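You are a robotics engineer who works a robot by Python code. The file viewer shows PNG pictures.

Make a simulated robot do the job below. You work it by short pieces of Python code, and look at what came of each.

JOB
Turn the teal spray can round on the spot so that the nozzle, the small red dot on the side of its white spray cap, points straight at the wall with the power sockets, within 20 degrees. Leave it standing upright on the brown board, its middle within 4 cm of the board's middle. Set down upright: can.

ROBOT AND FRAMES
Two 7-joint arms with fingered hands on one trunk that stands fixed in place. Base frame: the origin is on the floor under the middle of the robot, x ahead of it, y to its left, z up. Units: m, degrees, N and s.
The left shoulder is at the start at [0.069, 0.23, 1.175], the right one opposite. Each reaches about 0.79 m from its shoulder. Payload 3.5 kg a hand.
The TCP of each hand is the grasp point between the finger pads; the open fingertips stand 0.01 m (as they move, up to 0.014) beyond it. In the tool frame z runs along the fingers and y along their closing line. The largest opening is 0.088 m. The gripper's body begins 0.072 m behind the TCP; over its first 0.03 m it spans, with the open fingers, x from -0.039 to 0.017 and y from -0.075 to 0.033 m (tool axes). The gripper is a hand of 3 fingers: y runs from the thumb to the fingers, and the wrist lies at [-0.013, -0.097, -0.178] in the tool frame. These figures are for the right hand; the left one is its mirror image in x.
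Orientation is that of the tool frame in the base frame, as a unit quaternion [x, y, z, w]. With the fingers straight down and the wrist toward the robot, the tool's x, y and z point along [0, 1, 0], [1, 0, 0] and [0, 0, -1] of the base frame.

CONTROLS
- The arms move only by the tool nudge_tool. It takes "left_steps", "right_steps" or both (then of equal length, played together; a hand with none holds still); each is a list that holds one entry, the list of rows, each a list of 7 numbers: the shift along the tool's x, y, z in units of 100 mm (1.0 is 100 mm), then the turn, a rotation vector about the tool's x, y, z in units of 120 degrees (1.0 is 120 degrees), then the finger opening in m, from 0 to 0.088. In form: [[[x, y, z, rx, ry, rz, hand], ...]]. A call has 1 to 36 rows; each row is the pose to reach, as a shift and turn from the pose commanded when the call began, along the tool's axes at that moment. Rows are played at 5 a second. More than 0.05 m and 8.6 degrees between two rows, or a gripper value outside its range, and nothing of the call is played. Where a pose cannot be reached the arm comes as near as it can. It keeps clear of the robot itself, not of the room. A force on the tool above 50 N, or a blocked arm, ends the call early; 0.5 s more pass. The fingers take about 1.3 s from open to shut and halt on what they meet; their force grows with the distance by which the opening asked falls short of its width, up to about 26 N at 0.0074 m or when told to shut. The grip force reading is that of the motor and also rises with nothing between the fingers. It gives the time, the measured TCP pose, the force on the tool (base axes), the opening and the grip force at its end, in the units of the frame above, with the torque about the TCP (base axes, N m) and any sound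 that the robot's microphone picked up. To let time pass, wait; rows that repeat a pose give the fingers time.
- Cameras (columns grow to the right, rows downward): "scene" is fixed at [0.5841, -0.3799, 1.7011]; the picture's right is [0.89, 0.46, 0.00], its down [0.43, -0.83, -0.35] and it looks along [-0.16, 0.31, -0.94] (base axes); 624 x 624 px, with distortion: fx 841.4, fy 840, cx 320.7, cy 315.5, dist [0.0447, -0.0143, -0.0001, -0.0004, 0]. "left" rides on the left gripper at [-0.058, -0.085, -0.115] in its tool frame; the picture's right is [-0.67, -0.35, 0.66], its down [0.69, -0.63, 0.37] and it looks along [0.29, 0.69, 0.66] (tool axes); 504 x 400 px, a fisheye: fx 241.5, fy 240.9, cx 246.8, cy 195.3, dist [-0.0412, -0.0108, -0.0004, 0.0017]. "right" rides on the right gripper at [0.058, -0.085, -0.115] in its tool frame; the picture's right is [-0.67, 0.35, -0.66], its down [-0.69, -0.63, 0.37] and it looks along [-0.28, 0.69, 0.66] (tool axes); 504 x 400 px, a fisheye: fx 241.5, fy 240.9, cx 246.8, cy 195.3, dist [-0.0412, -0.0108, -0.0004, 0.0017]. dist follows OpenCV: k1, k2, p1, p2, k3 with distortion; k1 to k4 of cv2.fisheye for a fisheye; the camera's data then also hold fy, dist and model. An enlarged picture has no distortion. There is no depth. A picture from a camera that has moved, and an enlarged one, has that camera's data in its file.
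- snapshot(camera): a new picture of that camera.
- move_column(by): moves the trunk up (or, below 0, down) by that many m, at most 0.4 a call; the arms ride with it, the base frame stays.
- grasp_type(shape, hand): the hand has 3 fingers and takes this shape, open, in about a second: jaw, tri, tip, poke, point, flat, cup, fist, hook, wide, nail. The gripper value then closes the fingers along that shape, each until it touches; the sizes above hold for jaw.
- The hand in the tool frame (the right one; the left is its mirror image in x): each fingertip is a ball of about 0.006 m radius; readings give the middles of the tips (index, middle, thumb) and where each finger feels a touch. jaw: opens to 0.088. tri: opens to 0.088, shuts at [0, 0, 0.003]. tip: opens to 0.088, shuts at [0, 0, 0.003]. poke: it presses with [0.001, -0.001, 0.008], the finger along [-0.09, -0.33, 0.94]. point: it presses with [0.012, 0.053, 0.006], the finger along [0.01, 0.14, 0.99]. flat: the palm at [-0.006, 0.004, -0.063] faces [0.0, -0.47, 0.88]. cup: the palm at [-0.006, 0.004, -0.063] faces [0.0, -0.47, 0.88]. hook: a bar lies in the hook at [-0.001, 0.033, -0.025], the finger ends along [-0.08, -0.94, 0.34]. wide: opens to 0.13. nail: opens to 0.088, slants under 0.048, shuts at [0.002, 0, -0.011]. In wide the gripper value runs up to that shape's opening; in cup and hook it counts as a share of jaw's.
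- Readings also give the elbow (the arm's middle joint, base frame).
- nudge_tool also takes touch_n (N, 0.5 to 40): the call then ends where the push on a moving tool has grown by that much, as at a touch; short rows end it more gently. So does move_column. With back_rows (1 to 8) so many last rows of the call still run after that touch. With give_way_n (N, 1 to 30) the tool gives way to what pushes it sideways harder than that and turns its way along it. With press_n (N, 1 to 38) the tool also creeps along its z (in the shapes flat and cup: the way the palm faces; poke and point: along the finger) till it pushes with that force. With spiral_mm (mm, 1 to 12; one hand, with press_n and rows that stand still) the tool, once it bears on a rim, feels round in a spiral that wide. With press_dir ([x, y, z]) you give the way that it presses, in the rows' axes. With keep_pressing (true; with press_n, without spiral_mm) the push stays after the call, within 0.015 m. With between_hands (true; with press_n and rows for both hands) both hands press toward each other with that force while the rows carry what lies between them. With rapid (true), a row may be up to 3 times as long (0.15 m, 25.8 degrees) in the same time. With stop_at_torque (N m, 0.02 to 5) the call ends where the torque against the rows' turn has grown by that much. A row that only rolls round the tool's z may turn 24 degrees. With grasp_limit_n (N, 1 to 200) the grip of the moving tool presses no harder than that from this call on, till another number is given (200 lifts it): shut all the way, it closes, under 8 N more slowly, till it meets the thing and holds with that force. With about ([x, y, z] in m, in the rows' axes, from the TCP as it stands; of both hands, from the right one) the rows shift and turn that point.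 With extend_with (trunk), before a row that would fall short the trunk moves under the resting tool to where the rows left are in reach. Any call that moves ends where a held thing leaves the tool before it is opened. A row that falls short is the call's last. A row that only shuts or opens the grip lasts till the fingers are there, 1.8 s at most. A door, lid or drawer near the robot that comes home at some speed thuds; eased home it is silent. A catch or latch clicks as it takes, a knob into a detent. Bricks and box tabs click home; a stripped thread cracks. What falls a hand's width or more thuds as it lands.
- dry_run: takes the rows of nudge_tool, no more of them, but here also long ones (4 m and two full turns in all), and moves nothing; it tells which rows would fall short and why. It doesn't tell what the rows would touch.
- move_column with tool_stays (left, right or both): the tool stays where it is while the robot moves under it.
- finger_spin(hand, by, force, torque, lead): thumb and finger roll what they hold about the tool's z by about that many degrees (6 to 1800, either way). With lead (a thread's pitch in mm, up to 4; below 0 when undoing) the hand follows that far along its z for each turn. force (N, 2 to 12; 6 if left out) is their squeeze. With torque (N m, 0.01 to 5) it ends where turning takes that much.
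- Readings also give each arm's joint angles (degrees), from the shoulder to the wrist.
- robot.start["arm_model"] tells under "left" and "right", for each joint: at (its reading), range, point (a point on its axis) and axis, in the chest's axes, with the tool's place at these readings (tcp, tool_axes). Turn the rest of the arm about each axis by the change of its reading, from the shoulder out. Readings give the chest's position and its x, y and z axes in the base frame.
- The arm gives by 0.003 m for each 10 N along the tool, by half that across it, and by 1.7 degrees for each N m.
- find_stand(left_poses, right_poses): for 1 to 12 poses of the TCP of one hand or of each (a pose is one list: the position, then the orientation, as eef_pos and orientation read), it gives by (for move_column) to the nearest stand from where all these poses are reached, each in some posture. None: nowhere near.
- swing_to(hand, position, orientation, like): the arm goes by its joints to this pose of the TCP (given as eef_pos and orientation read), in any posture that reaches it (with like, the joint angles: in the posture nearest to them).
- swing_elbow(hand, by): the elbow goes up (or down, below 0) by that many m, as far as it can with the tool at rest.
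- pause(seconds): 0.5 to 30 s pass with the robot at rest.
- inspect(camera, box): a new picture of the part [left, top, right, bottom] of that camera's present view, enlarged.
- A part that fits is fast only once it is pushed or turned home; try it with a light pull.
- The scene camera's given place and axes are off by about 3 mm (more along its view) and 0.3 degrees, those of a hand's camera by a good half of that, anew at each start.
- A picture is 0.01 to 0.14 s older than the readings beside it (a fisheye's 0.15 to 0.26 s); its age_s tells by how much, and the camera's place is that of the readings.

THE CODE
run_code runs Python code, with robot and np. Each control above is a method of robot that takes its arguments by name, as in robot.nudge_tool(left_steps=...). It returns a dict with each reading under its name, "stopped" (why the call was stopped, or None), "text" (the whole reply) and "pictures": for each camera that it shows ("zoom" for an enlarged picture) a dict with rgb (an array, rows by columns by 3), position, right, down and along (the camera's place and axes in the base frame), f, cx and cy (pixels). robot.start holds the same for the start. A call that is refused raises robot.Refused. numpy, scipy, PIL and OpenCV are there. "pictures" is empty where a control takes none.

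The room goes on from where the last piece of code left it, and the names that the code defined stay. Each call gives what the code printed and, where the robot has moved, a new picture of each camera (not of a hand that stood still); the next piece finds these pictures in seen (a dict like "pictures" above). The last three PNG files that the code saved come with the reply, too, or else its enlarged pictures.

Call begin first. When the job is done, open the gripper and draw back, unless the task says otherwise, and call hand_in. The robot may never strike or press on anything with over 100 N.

Request:
begin()

```text
The code runs in /workdir/runs/start0.
clock: 0.0
left_eef_pos: [0.4679, -0.0117, 1.177]
left_orientation: [0.707, 0.707, 0.0, -0.001]
left_force: [0.8, -0.4, 0.5]
left_wrist_torque: [0.0, -0.02, 0.02]
left_grip_width: 0.0875
left_grip_force: 0.1
left_shape: jaw
left_fingertips: [[-0.0052, 0.0487, 0.002], [0.0096, 0.0493, 0.0034], [0.0005, -0.0496, 0.0006]]
left_joint angles: [141.3, 44.7, -96.7, 101.3, -108.4, 87.2, -120.4]
left_elbow: [0.2812, 0.2755, 1.388]
right_eef_pos: [0.3761, -0.4161, 1.034]
right_orientation: [0.707, 0.707, 0.0, 0.0]
right_force: [-0.6, -1.2, 0.4]
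right_wrist_torque: [-0.02, 0.03, 0.03]
right_grip_width: 0.0875
right_grip_force: 0.1
right_shape: jaw
right_fingertips: [[0.0045, 0.0492, 0.001], [-0.0089, 0.05, 0.0027], [-0.0006, -0.0499, 0.0013]]
right_joint angles: [-31.2, 87.6, 50.8, 128.4, 103.4, -79.4, 54.4]
right_elbow: [0.0183, -0.5426, 1.1642]
trunk travel left (down, up): [-0.225, 0.23]
chest position: [0.0155, -0.0018, 1.1485]
chest axes: [[0.9899, 0.0, -0.1419], [0.0002, 1.0, 0.0016], [0.1419, -0.0016, 0.9899]]
at 0 s; pictures: scene, right, left
```

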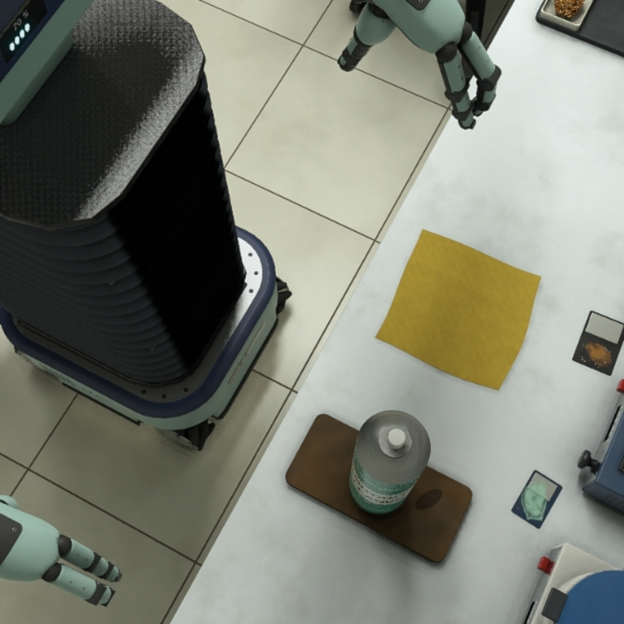

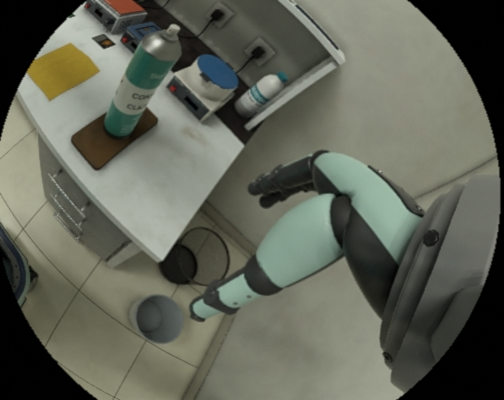

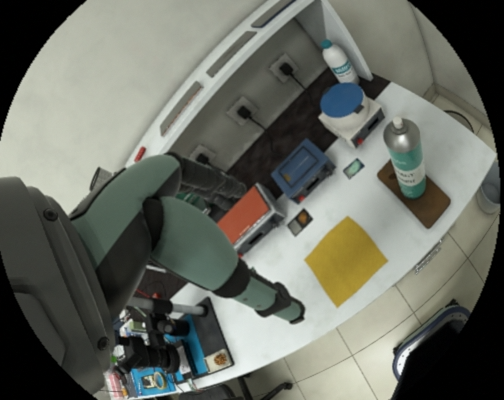

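```python
from PIL import Image
import json
def save(p,name): Image.fromarray(p['rgb']).save(name)
print(robot.start.keys())
for k,p in robot.start['pictures'].items():
    print(k,{a:b for a,b in p.items() if a!='rgb'})
z1=robot.inspect(camera='scene',box=[335,400,455,520])['pictures']['zoom']
z2=robot.inspect(camera='right',box=[80,10,220,150])['pictures']['zoom']
z3=robot.inspect(camera='left',box=[350,105,470,225])['pictures']['zoom']
for i,z in enumerate([z1,z2,z3]):
    save(z,f'z{i}.png'); print({a:b for a,b in z.items() if a!='rgb'}, z['rgb'].shape)
print(robot.start['arm_model'])
```

```text
dict_keys(['stopped', 'text', 'clock', 'left_eef_pos', 'left_orientation', 'left_force', 'left_wrist_torque', 'left_grip_width', 'left_grip_force', 'left_shape', 'left_fingertips', 'left_joint angles', 'left_elbow', 'right_eef_pos', 'right_orientation', 'right_force', 'right_wrist_torque', 'right_grip_width', 'right_grip_force', 'right_shape', 'right_fingertips', 'right_joint angles', 'right_elbow', 'trunk travel left (down, up)', 'chest position', 'chest axes', 'pictures', 'arm_model'])
scene {'position': array([ 0.5841, -0.3799,  1.7011]), 'right': array([0.8871, 0.4616, 0.    ]), 'down': array([ 0.432 , -0.8302, -0.3523]), 'along': array([-0.1626,  0.3125, -0.9359]), 'f': 841.4, 'cx': 320.7, 'cy': 315.5, 'fy': 840.0, 'dist': array([ 0.0447, -0.0143, -0.0001, -0.0004,  0.    ]), 'model': 'radial', 'age_s': 0.082}
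right {'position': array([ 0.2935, -0.3581,  1.1498]), 'right': array([ 0.3502, -0.6694,  0.6551]), 'down': array([-0.6289, -0.6864, -0.3652]), 'along': array([ 0.6941, -0.2841, -0.6614]), 'f': 241.5, 'cx': 246.8, 'cy': 195.3, 'fy': 240.9, 'dist': array([-0.0412, -0.0108, -0.0004,  0.0017]), 'model': 'fisheye', 'age_s': 0.208}
left {'position': array([ 0.3823, -0.0688,  1.2937]), 'right': array([-0.3472, -0.6711, -0.655 ]), 'down': array([-0.6316,  0.6836, -0.3656]), 'along': array([ 0.6932,  0.2869, -0.6613]), 'f': 241.5, 'cx': 246.8, 'cy': 195.3, 'fy': 240.9, 'dist': array([-0.0412, -0.0108, -0.0004,  0.0017]), 'model': 'fisheye', 'age_s': 0.173}
{'position': array([ 0.5841, -0.3799,  1.7011]), 'right': array([0.8871, 0.4616, 0.    ]), 'down': array([ 0.432 , -0.8302, -0.3523]), 'along': array([-0.1626,  0.3125, -0.9359]), 'f': 4380.3, 'cx': -74.4, 'cy': -439.9, 'age_s': 0.082} (624, 624, 3)
{'position': array([ 0.2935, -0.3581,  1.1498]), 'right': array([ 0.3502, -0.6694,  0.6551]), 'down': array([-0.6289, -0.6864, -0.3652]), 'along': array([ 0.6941, -0.2841, -0.6614]), 'f': 392.8, 'cx': 534.1, 'cy': 579.0, 'age_s': 0.208} (504, 504, 3)
{'position': array([ 0.3823, -0.0688,  1.2937]), 'right': array([-0.3472, -0.6711, -0.655 ]), 'down': array([-0.6316,  0.6836, -0.3656]), 'along': array([ 0.6932,  0.2869, -0.6613]), 'f': 425.6, 'cx': -197.2, 'cy': 352.1, 'age_s': 0.173} (504, 504, 3)
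{'left': {'at': [141.32, 44.7, -96.66, 101.3, -108.39, 87.15, -120.36], 'range': [[-66.0, 170.0], [-23.0, 147.0], [-147.0, 147.0], [2.0, 144.0], [-164.0, 164.0], [-164.0, 164.0], [-172.0, 172.0]], 'point': [[0.0374, 0.1748, 0.0007], [0.0498, 0.2318, 0.0345], [0.0997, 0.2533, 0.1066], [0.2271, 0.2766, 0.2755], [0.2688, 0.1908, 0.2852], [0.3196, 0.0052, 0.2576], [0.3586, 0.0051, 0.2188]], 'axis': [[0.0004, -0.9558, -0.294], [-0.782, -0.1836, 0.5956], [-0.5526, -0.2378, -0.7988], [0.7433, 0.293, -0.6014], [-0.2614, 0.9547, 0.142], [0.1722, 0.4399, 0.8814], [-0.7092, 0.002, 0.705]], 'slides': [False, False, False, False, False, False, False], 'tcp': [0.4407, -0.0079, 0.0953], 'tool_axes': [[0.0003, 1.0, -0.0026], [0.9899, 0.0001, 0.1421], [0.1421, -0.0026, -0.9899]]}, 'right': {'at': [-31.17, 87.63, 50.82, 128.39, 103.39, -79.44, 54.36], 'range': [[-66.0, 170.0], [-23.0, 147.0], [-147.0, 147.0], [2.0, 144.0], [-164.0, 164.0], [-164.0, 164.0], [-172.0, 172.0]], 'point': [[0.0373, -0.1712, 0.0012], [0.027, -0.2377, 0.004], [0.0113, -0.3267, 0.0046], [0.0013, -0.5389, 0.0163], [0.0894, -0.5195, 0.0487], [0.2502, -0.4249, 0.1034], [0.2892, -0.425, 0.0647]], 'axis': [[-0.0009, -0.9549, 0.297], [-0.8567, 0.1539, 0.4923], [-0.1735, -0.9848, 0.006], [-0.3573, 0.0686, 0.9315], [0.8271, 0.4866, 0.2814], [0.8509, -0.504, 0.1481], [0.7094, -0.0018, -0.7048]], 'slides': [False, False, False, False, False, False, False], 'tcp': [0.3714, -0.4127, -0.0588], 'tool_axes': [[-0.0002, 1.0, -0.0028], [0.9898, 0.0006, 0.1425], [0.1425, -0.0027, -0.9898]]}}
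at 0 s; pictures: z0.png, z1.png, z2.png
```

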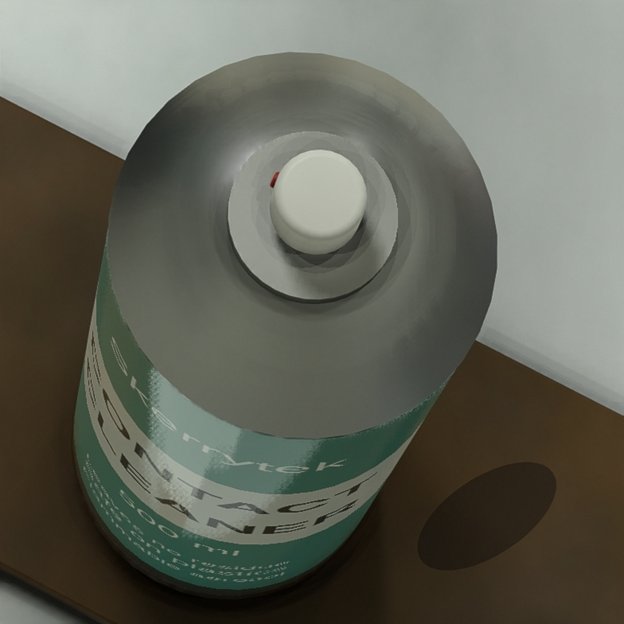

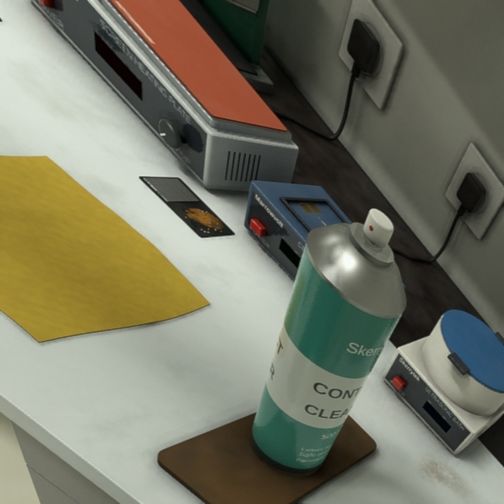

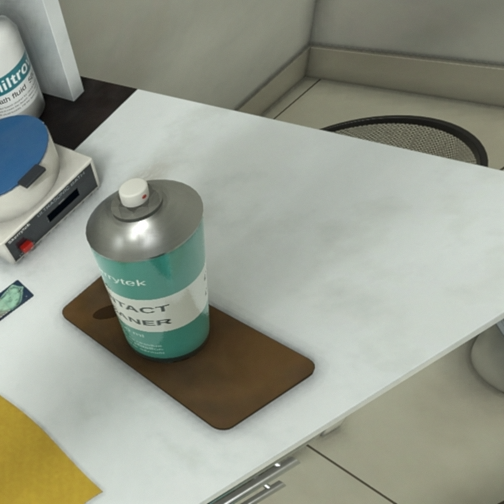

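```python
import cv2
from scipy.spatial.transform import Rotation as Rot
def ray(p,uv):
    uv=np.array(uv,float)
    if 'dist' in p and p.get('model')=='fisheye':
        K=np.array([[p['f'],0,p['cx']],[0,p['fy'],p['cy']],[0,0,1]])
        x,y=cv2.fisheye.undistortPoints(uv.reshape(1,1,2),K,np.array(p['dist']))[0,0]
    elif 'dist' in p:
        K=np.array([[p['f'],0,p['cx']],[0,p['fy'],p['cy']],[0,0,1]])
        x,y=cv2.undistortPoints(uv.reshape(1,1,2),K,np.array(p['dist']))[0,0]
    else:
        x=(uv[0]-p['cx'])/p['f']; y=(uv[1]-p['cy'])/p['f']
    d=np.array(p['along'])+x*np.array(p['right'])+y*np.array(p['down'])
    return np.array(p['position']),d/np.linalg.norm(d)
def tri(*obs):
    A=np.zeros((3,3));b=np.zeros(3);rs=[ray(p,uv) for p,uv in obs]
    for o,d in rs:
        M=np.eye(3)-np.outer(d,d);A+=M;b+=M@o
    X=np.linalg.solve(A,b)
    return X,[round(float(np.linalg.norm(np.cross(X-o,d))),4) for o,d in rs]
def onz(p,uv,z):
    o,d=ray(p,uv);return o+d*(z-o[2])/d[2]
def proj(p,X):
    v=np.array(X,float)-p['position'];c=np.array([v@p['right'],v@p['down'],v@p['along']])
    if 'dist' in p:
        K=np.array([[p['f'],0,p['cx']],[0,p['fy'],p['cy']],[0,0,1]])
        if p['model']=='fisheye': return cv2.fisheye.projectPoints(c.reshape(1,1,3),np.zeros(3),np.zeros(3),K,np.array(p['dist']))[0][0,0]
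        return cv2.projectPoints(c.reshape(1,1,3),np.zeros(3),np.zeros(3),K,np.array(p['dist']))[0][0,0]
    return np.array([p['cx']+p['f']*c[0]/c[2],p['cy']+p['f']*c[1]/c[2]])
np.set_printoptions(precision=4,suppress=True)
S=robot.start['pictures']
print('nozzle',tri((z1,(274,180)),(z2,(371,228)),(z3,(144,196))))
print('cap',tri((z1,(320,195)),(z2,(381,216)),(z3,(133,187))))
print('cloth corner',tri((S['scene'],(376,337)),(z2,(41,341))))
print('cloth corner',tri((S['scene'],(499,389)),(z2,(210,304))))
z4=robot.inspect(camera='scene',box=[270,380,490,600])['pictures']['zoom']
z5=robot.inspect(camera='right',box=[150,0,350,200])['pictures']['zoom']
z6=robot.inspect(camera='left',box=[170,20,370,220])['pictures']['zoom']
for i,z in enumerate([z4,z5,z6]): save(z,f'z{i}.png')
```

```text
nozzle (array([ 0.5628, -0.2116,  1.0005]), [0.0036, 0.0021, 0.0027])
cap (array([ 0.57  , -0.2112,  1.0068]), [0.0042, 0.0028, 0.0028])
cloth corner (array([ 0.4905, -0.0584,  0.7592]), [0.0011, 0.0011])
cloth corner (array([ 0.6447, -0.0488,  0.757 ]), [0.0014, 0.0014])
at 0 s; pictures: z0.png, z1.png, z2.png
```

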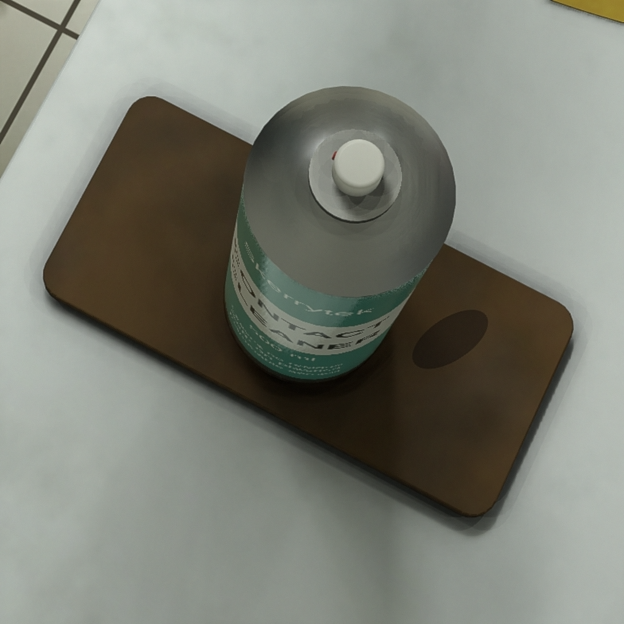

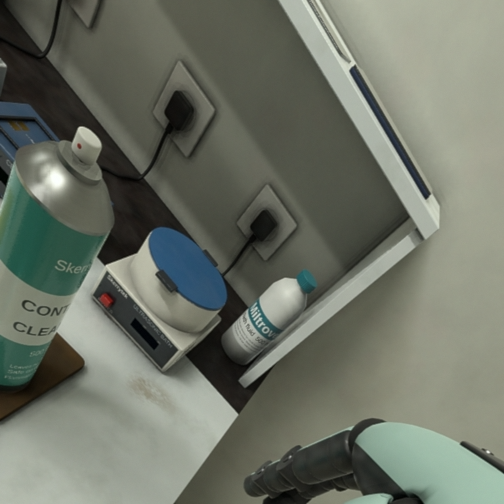

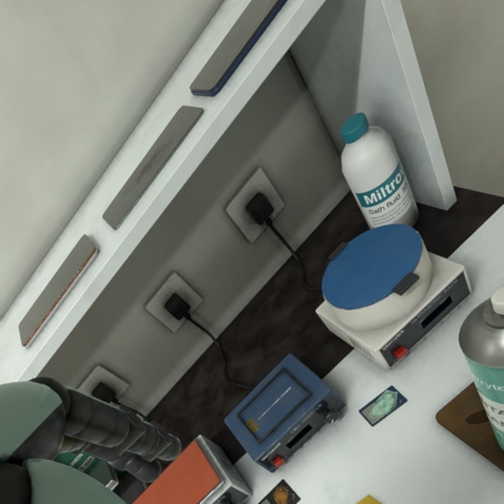

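```python
print('sock1',tri((z5,(264,224)),(z6,(259,208))))
print('sock2',tri((z5,(180,108)),(z6,(177,305)),(z2,(470,190))))
print('sock3',tri((z6,(103,392)),(z2,(364,47))))
print('table edge',[onz(S['scene'],uv,0.757) for uv in [(170,622),(297,393),(380,243),(452,111)]])
print('board', [onz(z4,uv,0.765) for uv in [(140,88),(38,284),(487,523),(580,312)]])
print('board L', [onz(z3,uv,0.765) for uv in [(58,313),(224,435),(320,368)]])
print('board R', [onz(z2,uv,0.765) for uv in [(152,454),(381,450)]])
print('bc',tri((z4,(148,97)),(z3,(225,429)),(z2,(159,457))))
print('bc',tri((z4,(484,515)),(z2,(376,447))))
# can rim
for zz in (0.96,0.97,0.975):
    P=np.array([onz(z1,uv,zz) for uv in [(108,230),(150,355),(230,420),(310,438),(400,420),(470,350),(497,250),(450,125),(300,52),(160,110)]])
    A=np.c_[2*P[:,:2],np.ones(len(P))];s=np.linalg.lstsq(A,(P[:,:2]**2).sum(1),rcond=None)[0]
    print(zz,s[:2],np.sqrt(s[2]+s[0]**2+s[1]**2))
print('nozzle on z',onz(z1,(274,180),1.000),onz(z1,(320,195),1.007))
z7=robot.inspect(camera='scene',box=[370,415,420,465])['pictures']['zoom']
z8=robot.inspect(camera='right',box=[150,15,195,60])['pictures']['zoom']
z9=robot.inspect(camera='left',box=[378,105,423,150])['pictures']['zoom']
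for i,z in enumerate([z7,z8,z9]): save(z,f'z{i}.png')
```

```text
sock1 (array([ 1.1127, -0.2474,  0.8843]), [0.0017, 0.0017])
sock2 (array([ 1.1054, -0.0335,  0.8882]), [0.0028, 0.0019, 0.0008])
sock3 (array([1.1142, 0.194 , 0.8833]), [0.0016, 0.0016])
table edge [array([ 0.4387, -0.4424,  0.757 ]), array([ 0.4401, -0.1626,  0.757 ]), array([0.4409, 0.0545, 0.757 ]), array([0.4404, 0.2703, 0.757 ])]
board [array([ 0.4737, -0.1709,  0.765 ]), array([ 0.4746, -0.2587,  0.765 ]), array([ 0.6671, -0.2595,  0.765 ]), array([ 0.6663, -0.1711,  0.765 ])]
board L [array([ 0.6636, -0.1612,  0.765 ]), array([ 0.4691, -0.1623,  0.765 ]), array([ 0.4713, -0.2496,  0.765 ])]
board R [array([ 0.4736, -0.1676,  0.765 ]), array([ 0.6625, -0.2604,  0.765 ])]
bc (array([ 0.4765, -0.1694,  0.7579]), [0.0019, 0.003, 0.0022])
bc (array([ 0.6651, -0.2549,  0.7599]), [0.0018, 0.0018])
0.96 [ 0.5701 -0.2131] 0.03320622008285961
0.97 [ 0.5702 -0.2153] 0.03275815342407295
0.975 [ 0.5703 -0.2165] 0.032534120094669355
nozzle on z [ 0.5621 -0.2151  1.    ] [ 0.57   -0.2155  1.007 ]
at 0 s; pictures: z0.png, z1.png, z2.png
```

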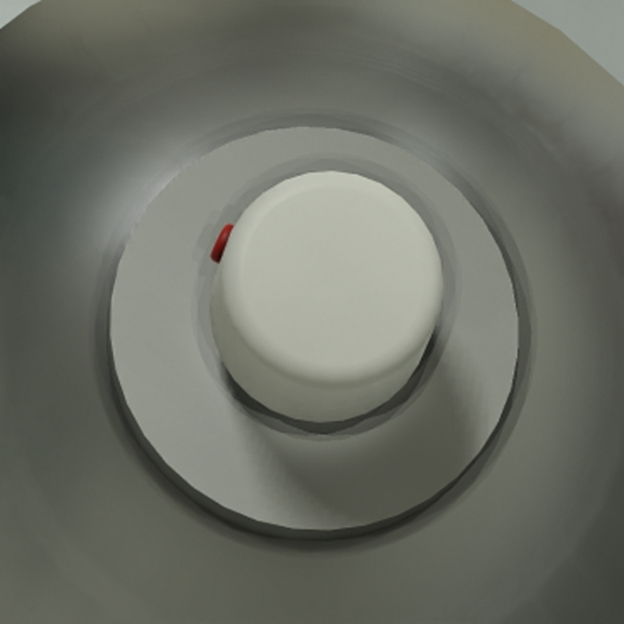

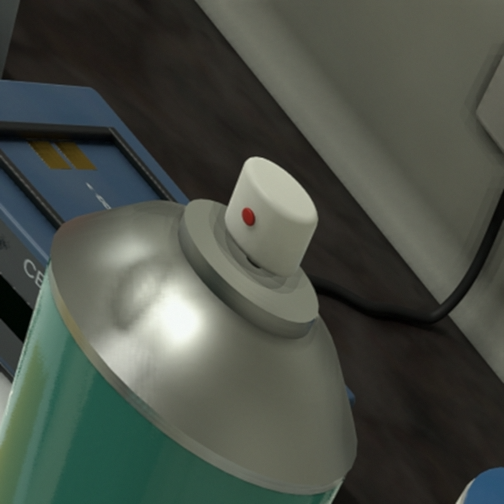

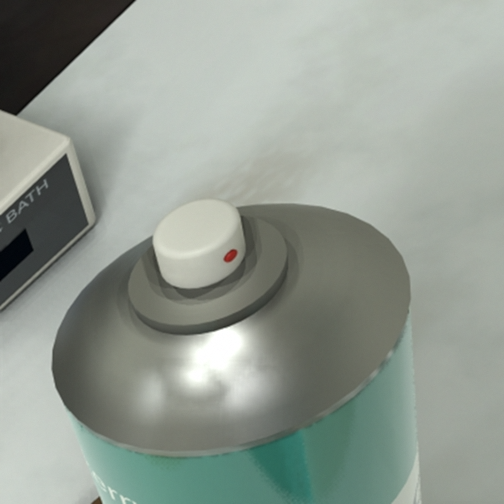

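```python
state={'last':robot.start}
def pose(h):
    r=state['last'];return np.array(r[h+'_eef_pos']),Rot.from_quat(r[h+'_orientation'])
R0=Rot.from_matrix(np.array([[0,1,0],[1,0,0],[0,0,-1]]).T)
def Ryaw(a): return Rot.from_euler('z',a,degrees=True)*R0
def row(h,p,R,g,base=None):
    p0,Rr=base or pose(h)
    return list(Rr.inv().apply(np.array(p)-p0)/0.1)+list(np.degrees((Rr.inv()*R).as_rotvec())/120)+[g]
C=np.array([0.570,-0.213])
for y0 in (-90,-60,-45,-30,0,45,90,120,135,150,180):
    rows=[row('right',[0.45,-0.35,1.08],Ryaw(0),0.088),row('right',[*C,1.08],Ryaw(y0/2),0.088),row('right',[*C,1.08],Ryaw(y0*0.99),0.088),row('right',[*C,0.957],Ryaw(y0*0.99),0.088)]
    try:
        r=robot.dry_run(right_steps=[rows]);print(y0,r['text'])
    except robot.Refused as e: print(y0,'ref',e)
# shoulder height
print('cap',tri((z7,(331,276)),(z8,(283,188)),(z9,(196,227))))
print('noz',tri((z7,(220,243)),(z8,(248,216)),(z9,(230,256))))
for nm,z,pts in (('R',z8,[(50,270),(100,358),(200,445),(290,487),(345,480)]),('L',z9,[(55,385),(100,435),(200,455),(300,425),(390,350)])):
  for zz in (0.962,0.966,0.97,0.974):
    P=np.array([onz(z,uv,zz) for uv in pts])
    A=np.c_[2*P[:,:2],np.ones(len(P))];s=np.linalg.lstsq(A,(P[:,:2]**2).sum(1),rcond=None)[0]
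    print(nm,zz,s[:2],np.sqrt(s[2]+s[0]**2+s[1]**2))
```

```text
-90 every row is in reach
right fingertips at the last pose, as now bent (base frame): [[0.575, -0.261, 0.956], [0.561, -0.262, 0.955], [0.568, -0.162, 0.957]]
-60 every row is in reach
right fingertips at the last pose, as now bent (base frame): [[0.598, -0.251, 0.956], [0.587, -0.259, 0.955], [0.543, -0.169, 0.957]]
-45 every row is in reach
right fingertips at the last pose, as now bent (base frame): [[0.607, -0.243, 0.956], [0.598, -0.253, 0.955], [0.533, -0.177, 0.957]]
-30 every row is in reach
right fingertips at the last pose, as now bent (base frame): [[0.614, -0.232, 0.956], [0.608, -0.244, 0.955], [0.525, -0.187, 0.957]]
0 every row is in reach
right fingertips at the last pose, as now bent (base frame): [[0.618, -0.207, 0.956], [0.619, -0.221, 0.955], [0.519, -0.212, 0.957]]
45 every row is in reach
right fingertips at the last pose, as now bent (base frame): [[0.6, -0.174, 0.956], [0.611, -0.183, 0.955], [0.533, -0.247, 0.957]]
90 every row is in reach
right fingertips at the last pose, as now bent (base frame): [[0.565, -0.163, 0.956], [0.579, -0.162, 0.955], [0.568, -0.262, 0.957]]
120 right hand would fall short: row 3 (row 3: joint 5 at its end (1 is at the shoulder); short by 0.001 m and 5.0 degrees; another posture of the arm reaches the last pose; with extend_with the robot looks for a place from which the rows are in reach)
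right fingertips at the last pose, as now bent (base frame): [[0.541, -0.171, 0.956], [0.553, -0.164, 0.955], [0.593, -0.256, 0.957]]
135 right hand would fall short: row 3, 4 (row 3: joint 5 at its end (1 is at the shoulder); short by 0.002 m and 19.0 degrees; another posture of the arm reaches the last pose; with extend_with the robot looks for a place from which the rows are in reach)
right fingertips at the last pose, as now bent (base frame): [[0.531, -0.18, 0.956], [0.541, -0.169, 0.955], [0.603, -0.248, 0.957]]
150 right hand would fall short: row 3, 4 (row 3: joint 5 at its end (1 is at the shoulder); short by 0.002 m and 34.0 degrees; another posture of the arm reaches the last pose; with extend_with the robot looks for a place from which the rows are in reach)
right fingertips at the last pose, as now bent (base frame): [[0.524, -0.19, 0.956], [0.531, -0.178, 0.955], [0.611, -0.238, 0.957]]
180 right hand would fall short: row 3, 4 (row 3: joint 5 at its end (1 is at the shoulder); short by 0.001 m and 64.0 degrees; the last pose is in reach with the trunk moved by -0.15 m; with extend_with the robot looks for a place from which the rows are in reach)
right fingertips at the last pose, as now bent (base frame): [[0.52, -0.215, 0.956], [0.519, -0.201, 0.955], [0.619, -0.213, 0.957]]
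cap (array([ 0.5703, -0.2115,  1.0061]), [0.0036, 0.0023, 0.0028])
noz (array([ 0.5627, -0.2115,  1.0004]), [0.0037, 0.0022, 0.0028])
R 0.962 [ 0.584  -0.2042] 0.03511024259003711
R 0.966 [ 0.5778 -0.2075] 0.03436242059664503
R 0.97 [ 0.5716 -0.2107] 0.03361459860323936
R 0.974 [ 0.5654 -0.214 ] 0.03286677660983606
L 0.962 [ 0.5725 -0.2099] 0.0330692607635461
L 0.966 [ 0.5702 -0.2082] 0.03267047558701837
L 0.97 [ 0.5679 -0.2065] 0.0322716904104892
L 0.974 [ 0.5656 -0.2048] 0.03187290523396549
at 0 s; pictures: scene
```

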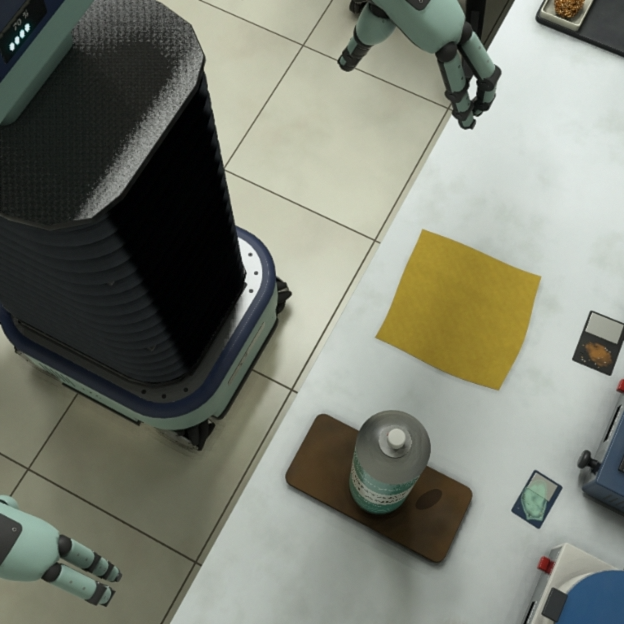

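```python
from scipy.spatial.transform import Slerp
cmd={h:pose(h) for h in ('left','right')}
cmd['left']=(cmd['left'][0],R0);cmd['right']=(cmd['right'][0],R0)
grip={'left':0.088,'right':0.088}
def show(r,h):
    print('stopped:',r['stopped'],'| t',r['clock'])
    R=Rot.from_quat(r[h+'_orientation']);print(h,'pos',r[h+'_eef_pos'],'ypr',(R*R0.inv()).as_euler('ZYX',degrees=True).round(1),'F',r[h+'_force'],'T',r[h+'_wrist_torque'],'w',r[h+'_grip_width'],'gf',r[h+'_grip_force'],'J',r[h+'_joint angles'],'elb',r[h+'_elbow'])
def plan(h,p,R,g,ds=0.025,da=7,hold=0):
    p0,Ra=cmd[h];p=np.array(p,float)
    n=int(max(1,np.ceil(np.linalg.norm(p-p0)/ds),np.ceil(np.degrees((Ra.inv()*R).magnitude())/da)))
    sl=Slerp([0,1],Rot.concatenate([Ra,R]))
    rows=[row(h,p0+(p-p0)*t,sl(t),g,cmd[h]) for t in np.arange(1,n+1)/n]
    return [[float(v) for v in r] for r in rows+[rows[-1]]*hold]
def go(h,p,R=None,g=None,ds=0.025,da=7,hold=0,dry=False,**kw):
    R=cmd[h][1] if R is None else R; g=grip[h] if g is None else g
    rows=plan(h,p,R,g,ds,da,hold)
    if dry:
        r=robot.dry_run(**{h+'_steps':[rows]});print(r['text']);return r
    r=robot.nudge_tool(**{h+'_steps':[rows]},**kw);state['last']=r;grip[h]=g
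    cmd[h]=(np.array(p,float),R) if r['stopped'] is None else pose(h)
    show(r,h);return r
d=go('left',[0.50,0.13,0.97],Ryaw(-55),dry=True)
if 'every row' in d['text']:
    r=go('left',[0.50,0.13,0.97],Ryaw(-55))
r=go('right',[0.40,-0.40,1.09],Ryaw(10))
d=go('right',[0.570,-0.212,1.09],Ryaw(89),dry=True)
if 'every row' in d['text']:
    r=go('right',[0.570,-0.212,1.09],Ryaw(89))
print(r['text'])
```

```text
left hand would fall short: row 11 (row 11: joint 7 at its end (1 is at the shoulder); short by 0.018 m and 4.0 degrees; another posture of the arm reaches the last pose; with extend_with the robot looks for a place from which the rows are in reach)
left fingertips at the last pose, as now bent (base frame): [[0.522, 0.088, 0.97], [0.534, 0.095, 0.969], [0.469, 0.172, 0.971]]
stopped: None | t 1.7
right pos [0.3986, -0.4003, 1.09] ypr [ 9.8 -0.2 -0. ] F [0.3, 0.4, -0.1] T [0.01, -0.03, 0.01] w 0.0876 gf 0.0 J [-26.0, 95.4, 53.6, 120.4, 117.5, -81.3, 43.7] elb [0.0483, -0.5373, 1.1927]
every row is in reach
right fingertips at the last pose, as now bent (base frame): [[0.565, -0.162, 1.089], [0.579, -0.161, 1.088], [0.568, -0.261, 1.09]]
stopped: None | t 5.5
right pos [0.5695, -0.2106, 1.0892] ypr [89.2  0.   0.1] F [0.3, -0.7, -0.2] T [-0.03, 0.02, -0.01] w 0.0877 gf 0.0 J [78.8, 50.0, -29.9, 66.8, 144.4, -123.4, -10.5] elb [0.3322, -0.3891, 1.1415]
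clock: 5.5
left_eef_pos: [0.4673, -0.0109, 1.1774]
left_orientation: [0.707, 0.707, 0.0, -0.001]
left_force: [0.3, 0.0, -0.6]
left_wrist_torque: [0.04, 0.01, -0.02]
left_grip_width: 0.0875
left_grip_force: 0.0
left_shape: jaw
left_fingertips: [[-0.0052, 0.0487, 0.002], [0.0096, 0.0493, 0.0034], [0.0005, -0.0496, 0.0006]]
left_joint angles: [141.2, 44.5, -96.6, 101.5, -108.5, 87.1, -120.0]
left_elbow: [0.277, 0.2737, 1.3879]
right_eef_pos: [0.5695, -0.2106, 1.0892]
right_orientation: [0.007, 1.0, 0.0, -0.001]
right_force: [0.3, -0.7, -0.2]
right_wrist_torque: [-0.03, 0.02, -0.01]
right_grip_width: 0.0877
right_grip_force: 0.0
right_shape: jaw
right_fingertips: [[0.0045, 0.0492, 0.001], [-0.0089, 0.05, 0.0027], [-0.0006, -0.0499, 0.0013]]
right_joint angles: [78.8, 50.0, -29.9, 66.8, 144.4, -123.4, -10.5]
right_elbow: [0.3322, -0.3891, 1.1415]
right joints allow a turn about the tool's z of: [190.0, -20.0]
trunk travel left (down, up): [-0.225, 0.23]
chest position: [0.0146, -0.0013, 1.1502]
chest axes: [[0.9901, 0.0002, -0.1403], [-0.0001, 1.0, 0.0014], [0.1403, -0.0014, 0.9901]]
at 5 s; pictures: scene, right
```

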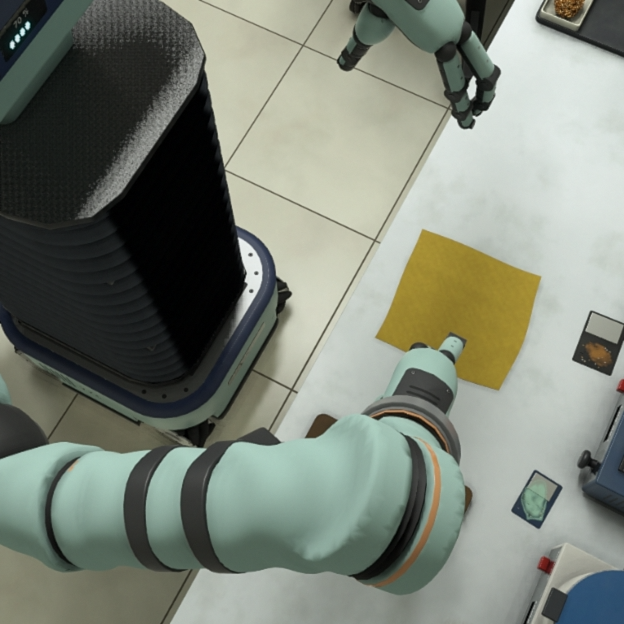

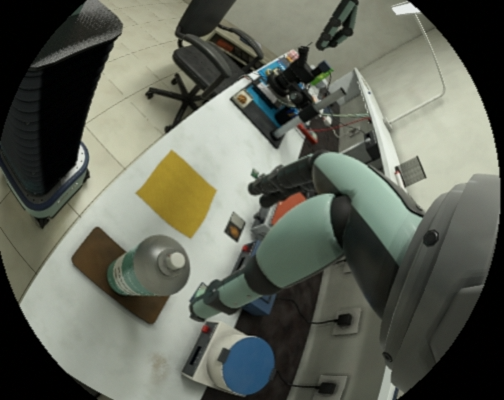

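```python
for yw in (-40,-30,-20):
    d=go('left',[0.50,0.10,0.97],Ryaw(yw),dry=True)
    if 'every row' in d['text']:
        r=go('left',[0.50,0.10,0.97],Ryaw(yw));break
za=robot.inspect(camera='right',box=[115,220,205,310])['pictures']['zoom'];save(za,'z0.png')
pl=robot.snapshot(camera='left')['pictures']['left']
u,v=proj(pl,[0.57,-0.212,1.03]);print(u,v)
zb=robot.inspect(camera='left',box=[int(u-60),int(v-60),int(u+60),int(v+60)])['pictures']['zoom'];save(zb,'z1.png')
```

```text
every row is in reach
left fingertips at the last pose, as now bent (base frame): [[0.532, 0.066, 0.97], [0.542, 0.076, 0.969], [0.459, 0.133, 0.971]]
stopped: None | t 8.7
left pos [0.4973, 0.1005, 0.9744] ypr [-39.8   0.1  -0.3] F [0.1, 0.5, 0.4] T [0.0, 0.0, 0.01] w 0.0875 gf 0.0 J [109.1, 65.0, -103.0, 116.4, -118.1, 42.2, -144.2] elb [0.3016, 0.4083, 1.2601]
255.12213157759982 -7.476868577143591
Traceback (most recent call last):
  File "code6", line 9, in <module>
    zb=robot.inspect(camera='left',box=[int(u-60),int(v-60),int(u+60),int(v+60)])['pictures']['zoom'];save(zb,'z1.png')
       ~~~~~~~~~~~~~^^^^^^^^^^^^^^^^^^^^^^^^^^^^^^^^^^^^^^^^^^^^^^^^^^^^^^^^^^^^^
Refused: -67 is not a number from 0 to 400
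at 9 s; pictures: scene, left, z0.png
```

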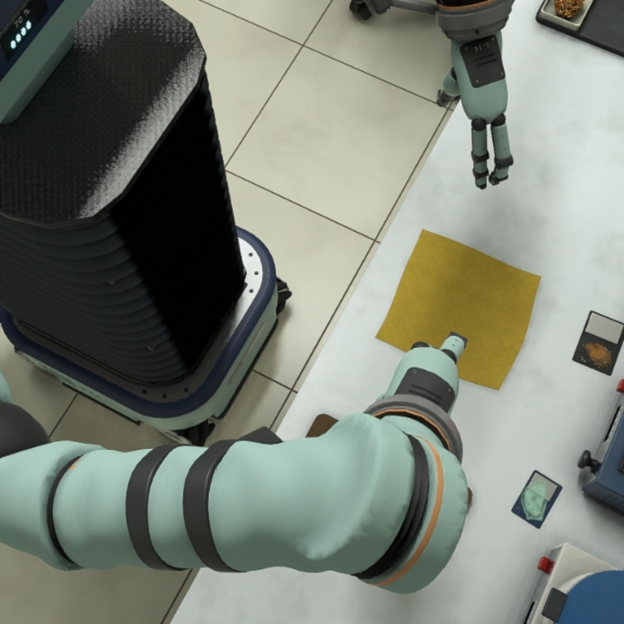

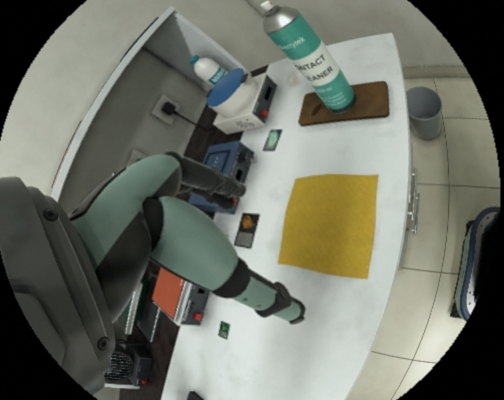

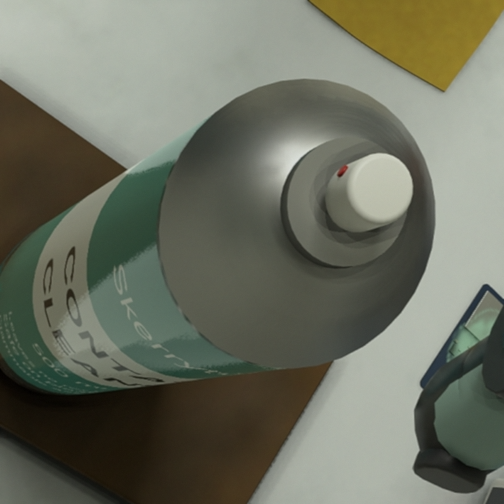

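```python
Rl=Rot.from_rotvec(np.radians(28)*np.array([-0.94,-0.35,0]))*Ryaw(-35)
d=go('left',[0.50,0.08,0.99],Rl,dry=True)
if 'every row' in d['text']:
    r=go('left',[0.50,0.08,0.99],Rl)
def look(cam,X,half,name):
    p=robot.snapshot(camera=cam)['pictures'][cam];u,v=proj(p,X);H,W=p['rgb'].shape[:2]
    u=np.clip(u,half,W-half);v=np.clip(v,half,H-half)
    z=robot.inspect(camera=cam,box=[int(u-half),int(v-half),int(u-half)+2*half,int(v-half)+2*half])['pictures']['zoom'];save(z,name);return z
zb=look('left',[0.57,-0.212,1.04],55,'z1.png')
print('cap',tri((za,(380,187)),(z8,(283,188))))
print('cap',tri((za,(380,187)),(z8,(283,188)),(z9,(196,227))))
print('noz',tri((za,(342,171)),(z8,(248,216))))
def circ(z,pts,zz):
    P=np.array([onz(z,uv,zz) for uv in pts])
    A=np.c_[2*P[:,:2],np.ones(len(P))];s=np.linalg.lstsq(A,(P[:,:2]**2).sum(1),rcond=None)[0]
    return s[:2],np.sqrt(s[2]+s[0]**2+s[1]**2)
for zz in (0.964,0.967,0.97,0.973): print(zz,circ(za,[(160,220),(178,150),(230,99),(305,79),(390,112),(435,205),(410,300),(330,361),(240,360),(180,310)],zz))
```

```text
every row is in reach
left fingertips at the last pose, as now bent (base frame): [[0.534, 0.053, 1.011], [0.543, 0.063, 1.006], [0.459, 0.105, 0.972]]
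stopped: None | t 10.3
left pos [0.4983, 0.0813, 0.9903] ypr [-31.4 -22.7 -16.7] F [-0.6, -0.4, -0.3] T [0.02, -0.01, 0.04] w 0.0876 gf 0.0 J [82.1, 72.9, -80.6, 123.8, -153.0, 29.1, -109.2] elb [0.2697, 0.4639, 1.1796]
cap (array([ 0.5696, -0.2111,  1.0089]), [0.0001, 0.0001])
cap (array([ 0.5705, -0.2096,  1.0067]), [0.0005, 0.0017, 0.0016])
noz (array([ 0.5625, -0.2108,  1.0028]), [0.0002, 0.0002])
0.964 (array([ 0.5717, -0.2081]), np.float64(0.033669246646030264))
0.967 (array([ 0.5709, -0.2092]), np.float64(0.033251168252243404))
0.97 (array([ 0.5702, -0.2102]), np.float64(0.032833089858466946))
0.973 (array([ 0.5694, -0.2113]), np.float64(0.032415011464671864))
at 10 s; pictures: scene, left, z1.png
```

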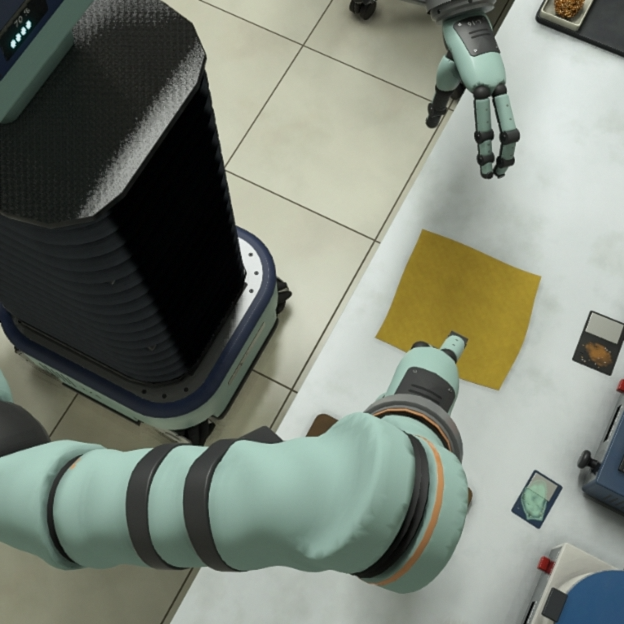

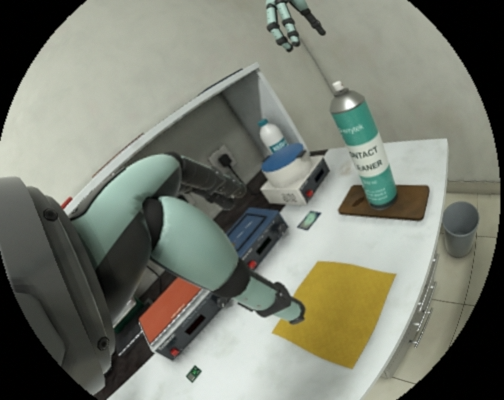

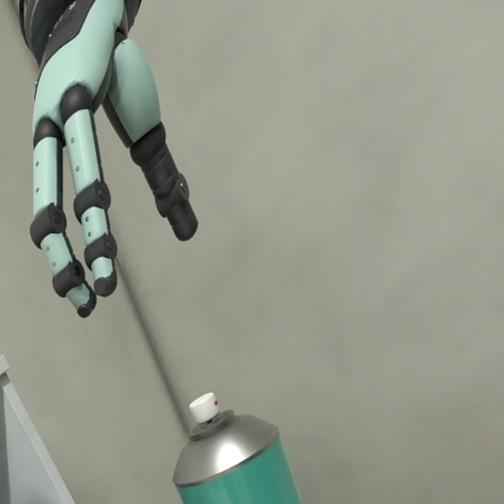

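```python
C=np.array([0.570,-0.2105])
r=go('right',[*C,1.03],Ryaw(89),hold=1)
r=go('right',[*C,0.978],Ryaw(89),ds=0.008,hold=1,touch_n=3)
zb=look('left',[0.57,-0.212,1.01],40,'z1.png')
za=look('right',[0.57,-0.212,0.985],110,'z0.png')
```

```text
stopped: None | t 12.0
right pos [0.5681, -0.2117, 1.0314] ypr [89.1  0.1 -0. ] F [-0.1, -0.4, -0.4] T [-0.02, -0.03, 0.02] w 0.0877 gf 0.1 J [70.6, 48.2, -26.7, 70.8, 137.4, -119.1, -14.9] elb [0.324, -0.3948, 1.0991]
stopped: None | t 14.5
right pos [0.5699, -0.21, 0.9784] ypr [89.1  0.1 -0. ] F [-1.0, 0.5, 0.6] T [0.02, -0.02, 0.01] w 0.0877 gf 0.0 J [64.7, 45.6, -25.6, 71.4, 131.0, -114.8, -20.3] elb [0.3167, -0.391, 1.0665]
at 15 s; pictures: scene, right, z1.png, z0.png
```

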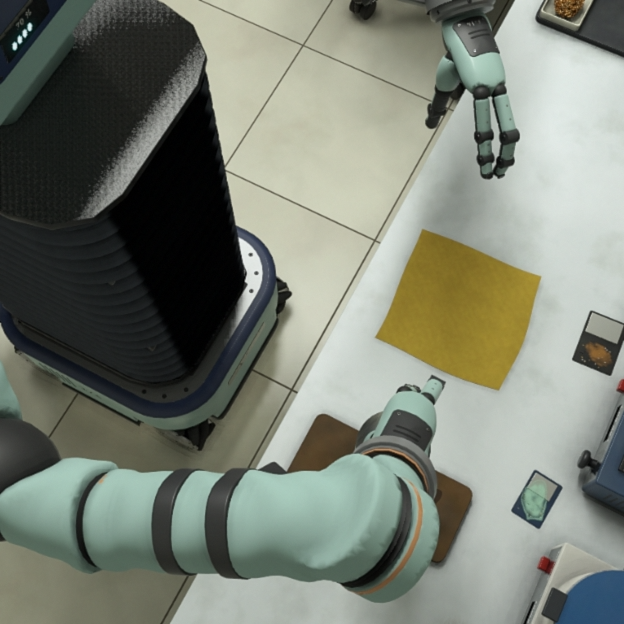

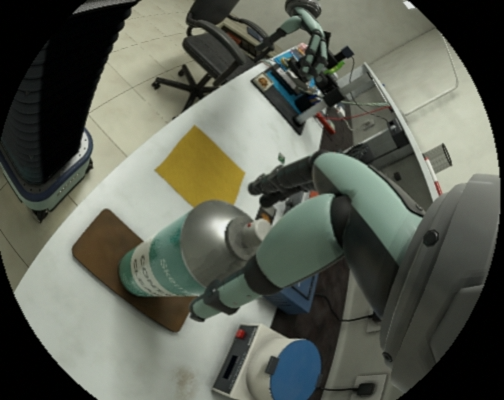

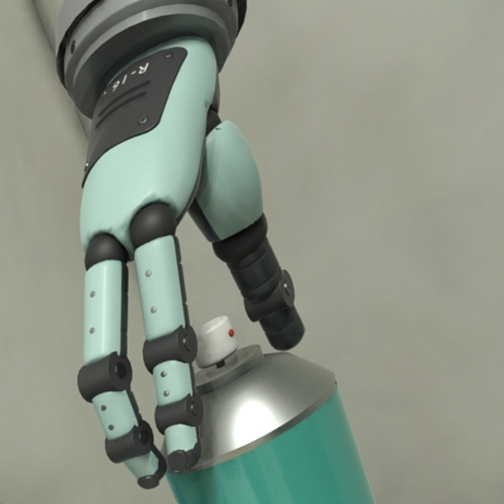

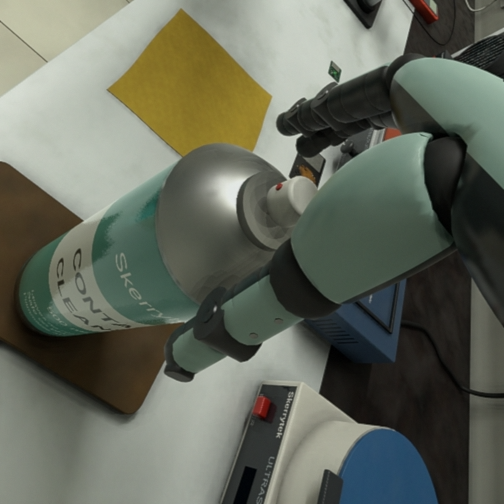

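```python
r=go('right',[*C,0.957],Ryaw(89),ds=0.005,hold=1,touch_n=2.5)
d=go('right',[*C,0.965],Ryaw(-89.5),dry=True)
zb=look('left',[0.57,-0.212,1.0],35,'z1.png')
za=look('right',[0.57,-0.212,0.975],110,'z0.png')
```

```text
stopped: None | t 15.9
right pos [0.5685, -0.2101, 0.9585] ypr [89.1  0.1 -0. ] F [-0.2, -0.2, -0.9] T [0.01, 0.04, -0.02] w 0.0877 gf 0.1 J [62.6, 44.6, -25.3, 71.7, 128.7, -113.0, -22.3] elb [0.3127, -0.3881, 1.057]
every row is in reach
right fingertips at the last pose, as now bent (base frame): [[0.574, -0.258, 0.964], [0.56, -0.259, 0.963], [0.568, -0.159, 0.965]]
at 16 s; pictures: scene, right, z1.png, z0.png
```

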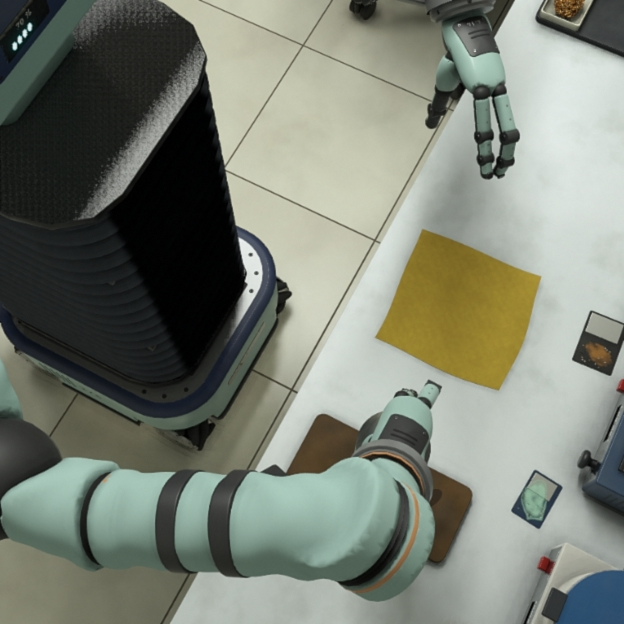

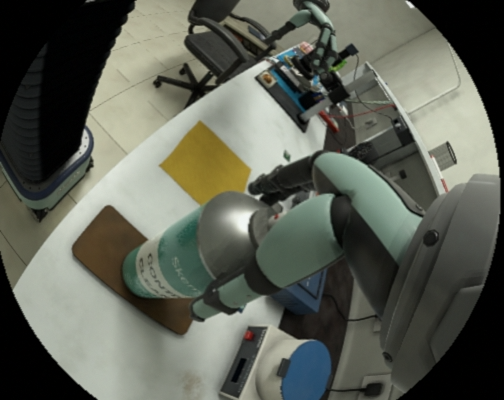

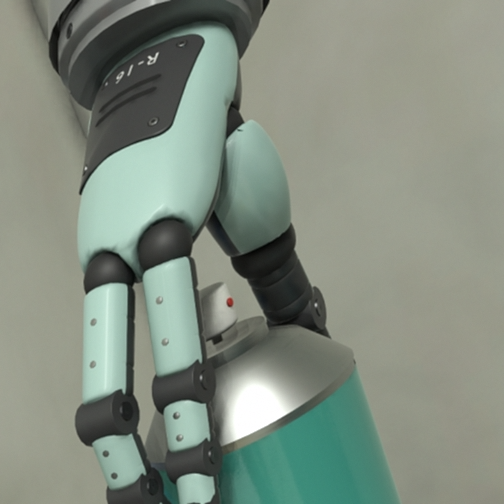

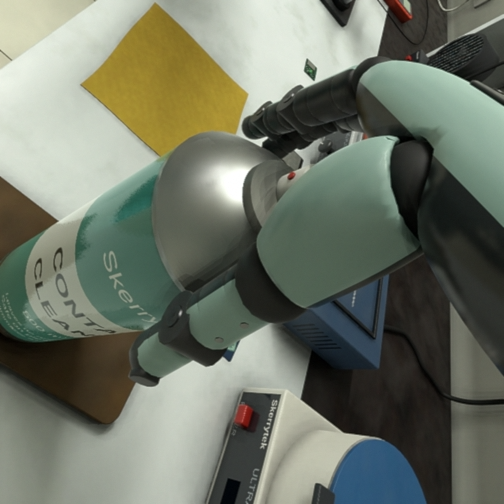

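```python
def fingers(h,gs,**kw):
    r=robot.nudge_tool(**{h+'_steps':[[[0,0,0,0,0,0,float(g)] for g in gs]]},**kw);state['last']=r;grip[h]=gs[-1];show(r,h);return r
r=fingers('right',[0.082,0.077,0.073,0.069,0.065,0.061,0.055,0.05,0.05,0.05])
print(r['text'])
zb=look('left',[0.57,-0.212,0.93],75,'z1.png')
za=look('right',[0.57,-0.212,0.975],110,'z0.png')
```

```text
stopped: None | t 19.1
right pos [0.5685, -0.2105, 0.9585] ypr [89.1  0.2 -0. ] F [-0.8, -1.4, 0.3] T [-0.05, 0.05, -0.02] w 0.0657 gf 26.5 J [62.6, 44.7, -25.3, 71.7, 128.6, -113.1, -22.2] elb [0.3127, -0.3881, 1.057]
clock: 19.1
left_eef_pos: [0.4984, 0.0811, 0.9904]
left_orientation: [0.86, 0.45, -0.029, 0.24]
left_force: [-0.1, -0.1, 0.7]
left_mean force: [-0.03, -0.07, 0.04]
left_wrist_torque: [-0.04, 0.01, 0.01]
left_grip_width: 0.0876
left_grip_force: 0.0
left_shape: jaw
left_fingertips: [[-0.0052, 0.0487, 0.002], [0.0096, 0.0493, 0.0034], [0.0005, -0.0496, 0.0006]]
left_joint angles: [82.6, 73.2, -80.6, 124.1, -152.6, 29.3, -109.3]
left_elbow: [0.2711, 0.4645, 1.1805]
right_eef_pos: [0.5685, -0.2105, 0.9585]
right_orientation: [0.008, 1.0, -0.002, 0.0]
right_force: [-0.8, -1.4, 0.3]
right_mean force: [-0.2, -0.41, -0.04]
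right_wrist_torque: [-0.05, 0.05, -0.02]
right_grip_width: 0.0657
right_grip_force: 26.5
right_shape: jaw
right_fingertips: [[0.0053, 0.037, 0.0037], [-0.0098, 0.0369, 0.0029], [0.0002, -0.0347, 0.0036]]
right_touch: [[0.0041, 0.0336, 0.0041], [-0.0092, 0.0338, 0.0033], [0.0004, -0.0315, 0.0039]]
right_joint angles: [62.6, 44.7, -25.3, 71.7, 128.6, -113.1, -22.2]
right_elbow: [0.3127, -0.3881, 1.057]
right joints allow a turn about the tool's z of: [150.0, -50.0]
trunk travel left (down, up): [-0.225, 0.23]
chest position: [0.0162, 0.0003, 1.1472]
chest axes: [[0.9897, 0.0, -0.1435], [0.0, 1.0, 0.0002], [0.1435, -0.0002, 0.9897]]
at 19 s; pictures: scene, right, z1.png, z0.png
```

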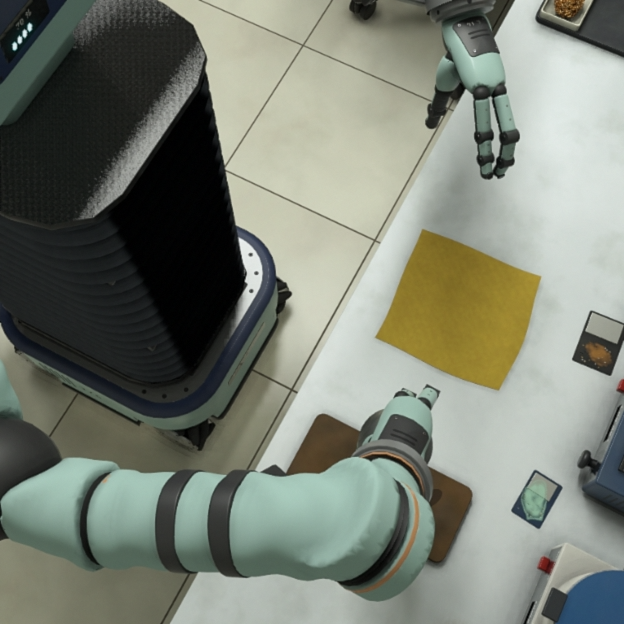

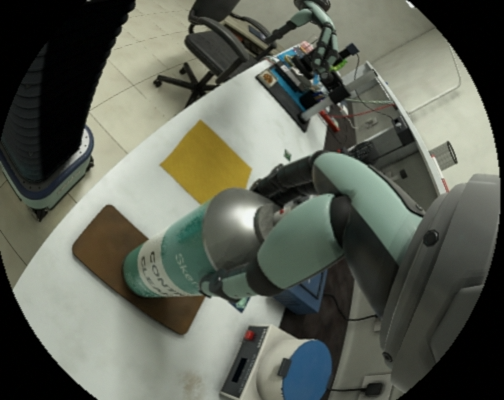

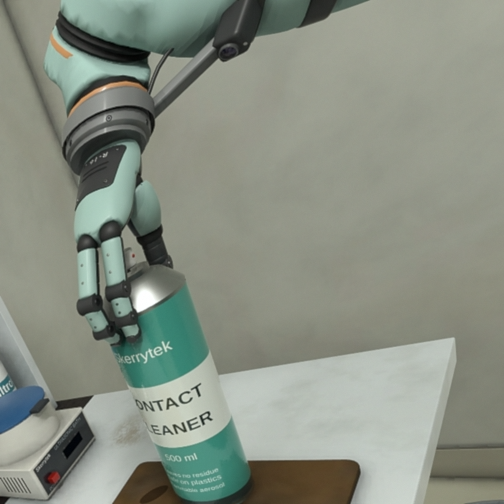

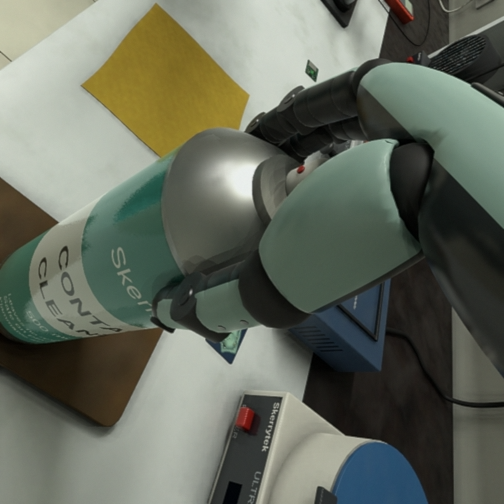

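```python
r=go('right',[*C,0.967],Ryaw(89),ds=0.003,hold=4)
print(r['right_mean force'],r['right_touch'])
zb=look('left',[0.57,-0.212,0.89],70,'z1.png')
za=look('right',[0.57,-0.212,0.985],110,'z0.png')
d=go('right',[*C,0.967],Ryaw(-89.5),da=5,dry=True)
```

```text
stopped: None | t 20.8
right pos [0.5691, -0.2097, 0.9685] ypr [89.1  0.1 -0. ] F [-0.4, -0.5, -3.8] T [0.0, 0.0, -0.04] w 0.0657 gf 26.4 J [63.7, 45.2, -25.6, 71.6, 129.9, -113.8, -21.3] elb [0.3182, -0.3904, 1.0602]
[-0.1, 0.26, -4.33] [[0.0042, 0.0331, 0.0034], [-0.0087, 0.0337, 0.0033], [0.0001, -0.0311, 0.0043]]
every row is in reach
right fingertips at the last pose, as now bent (base frame): [[0.574, -0.246, 0.964], [0.559, -0.246, 0.965], [0.569, -0.175, 0.964]]
at 21 s; pictures: scene, right, z1.png, z0.png
```

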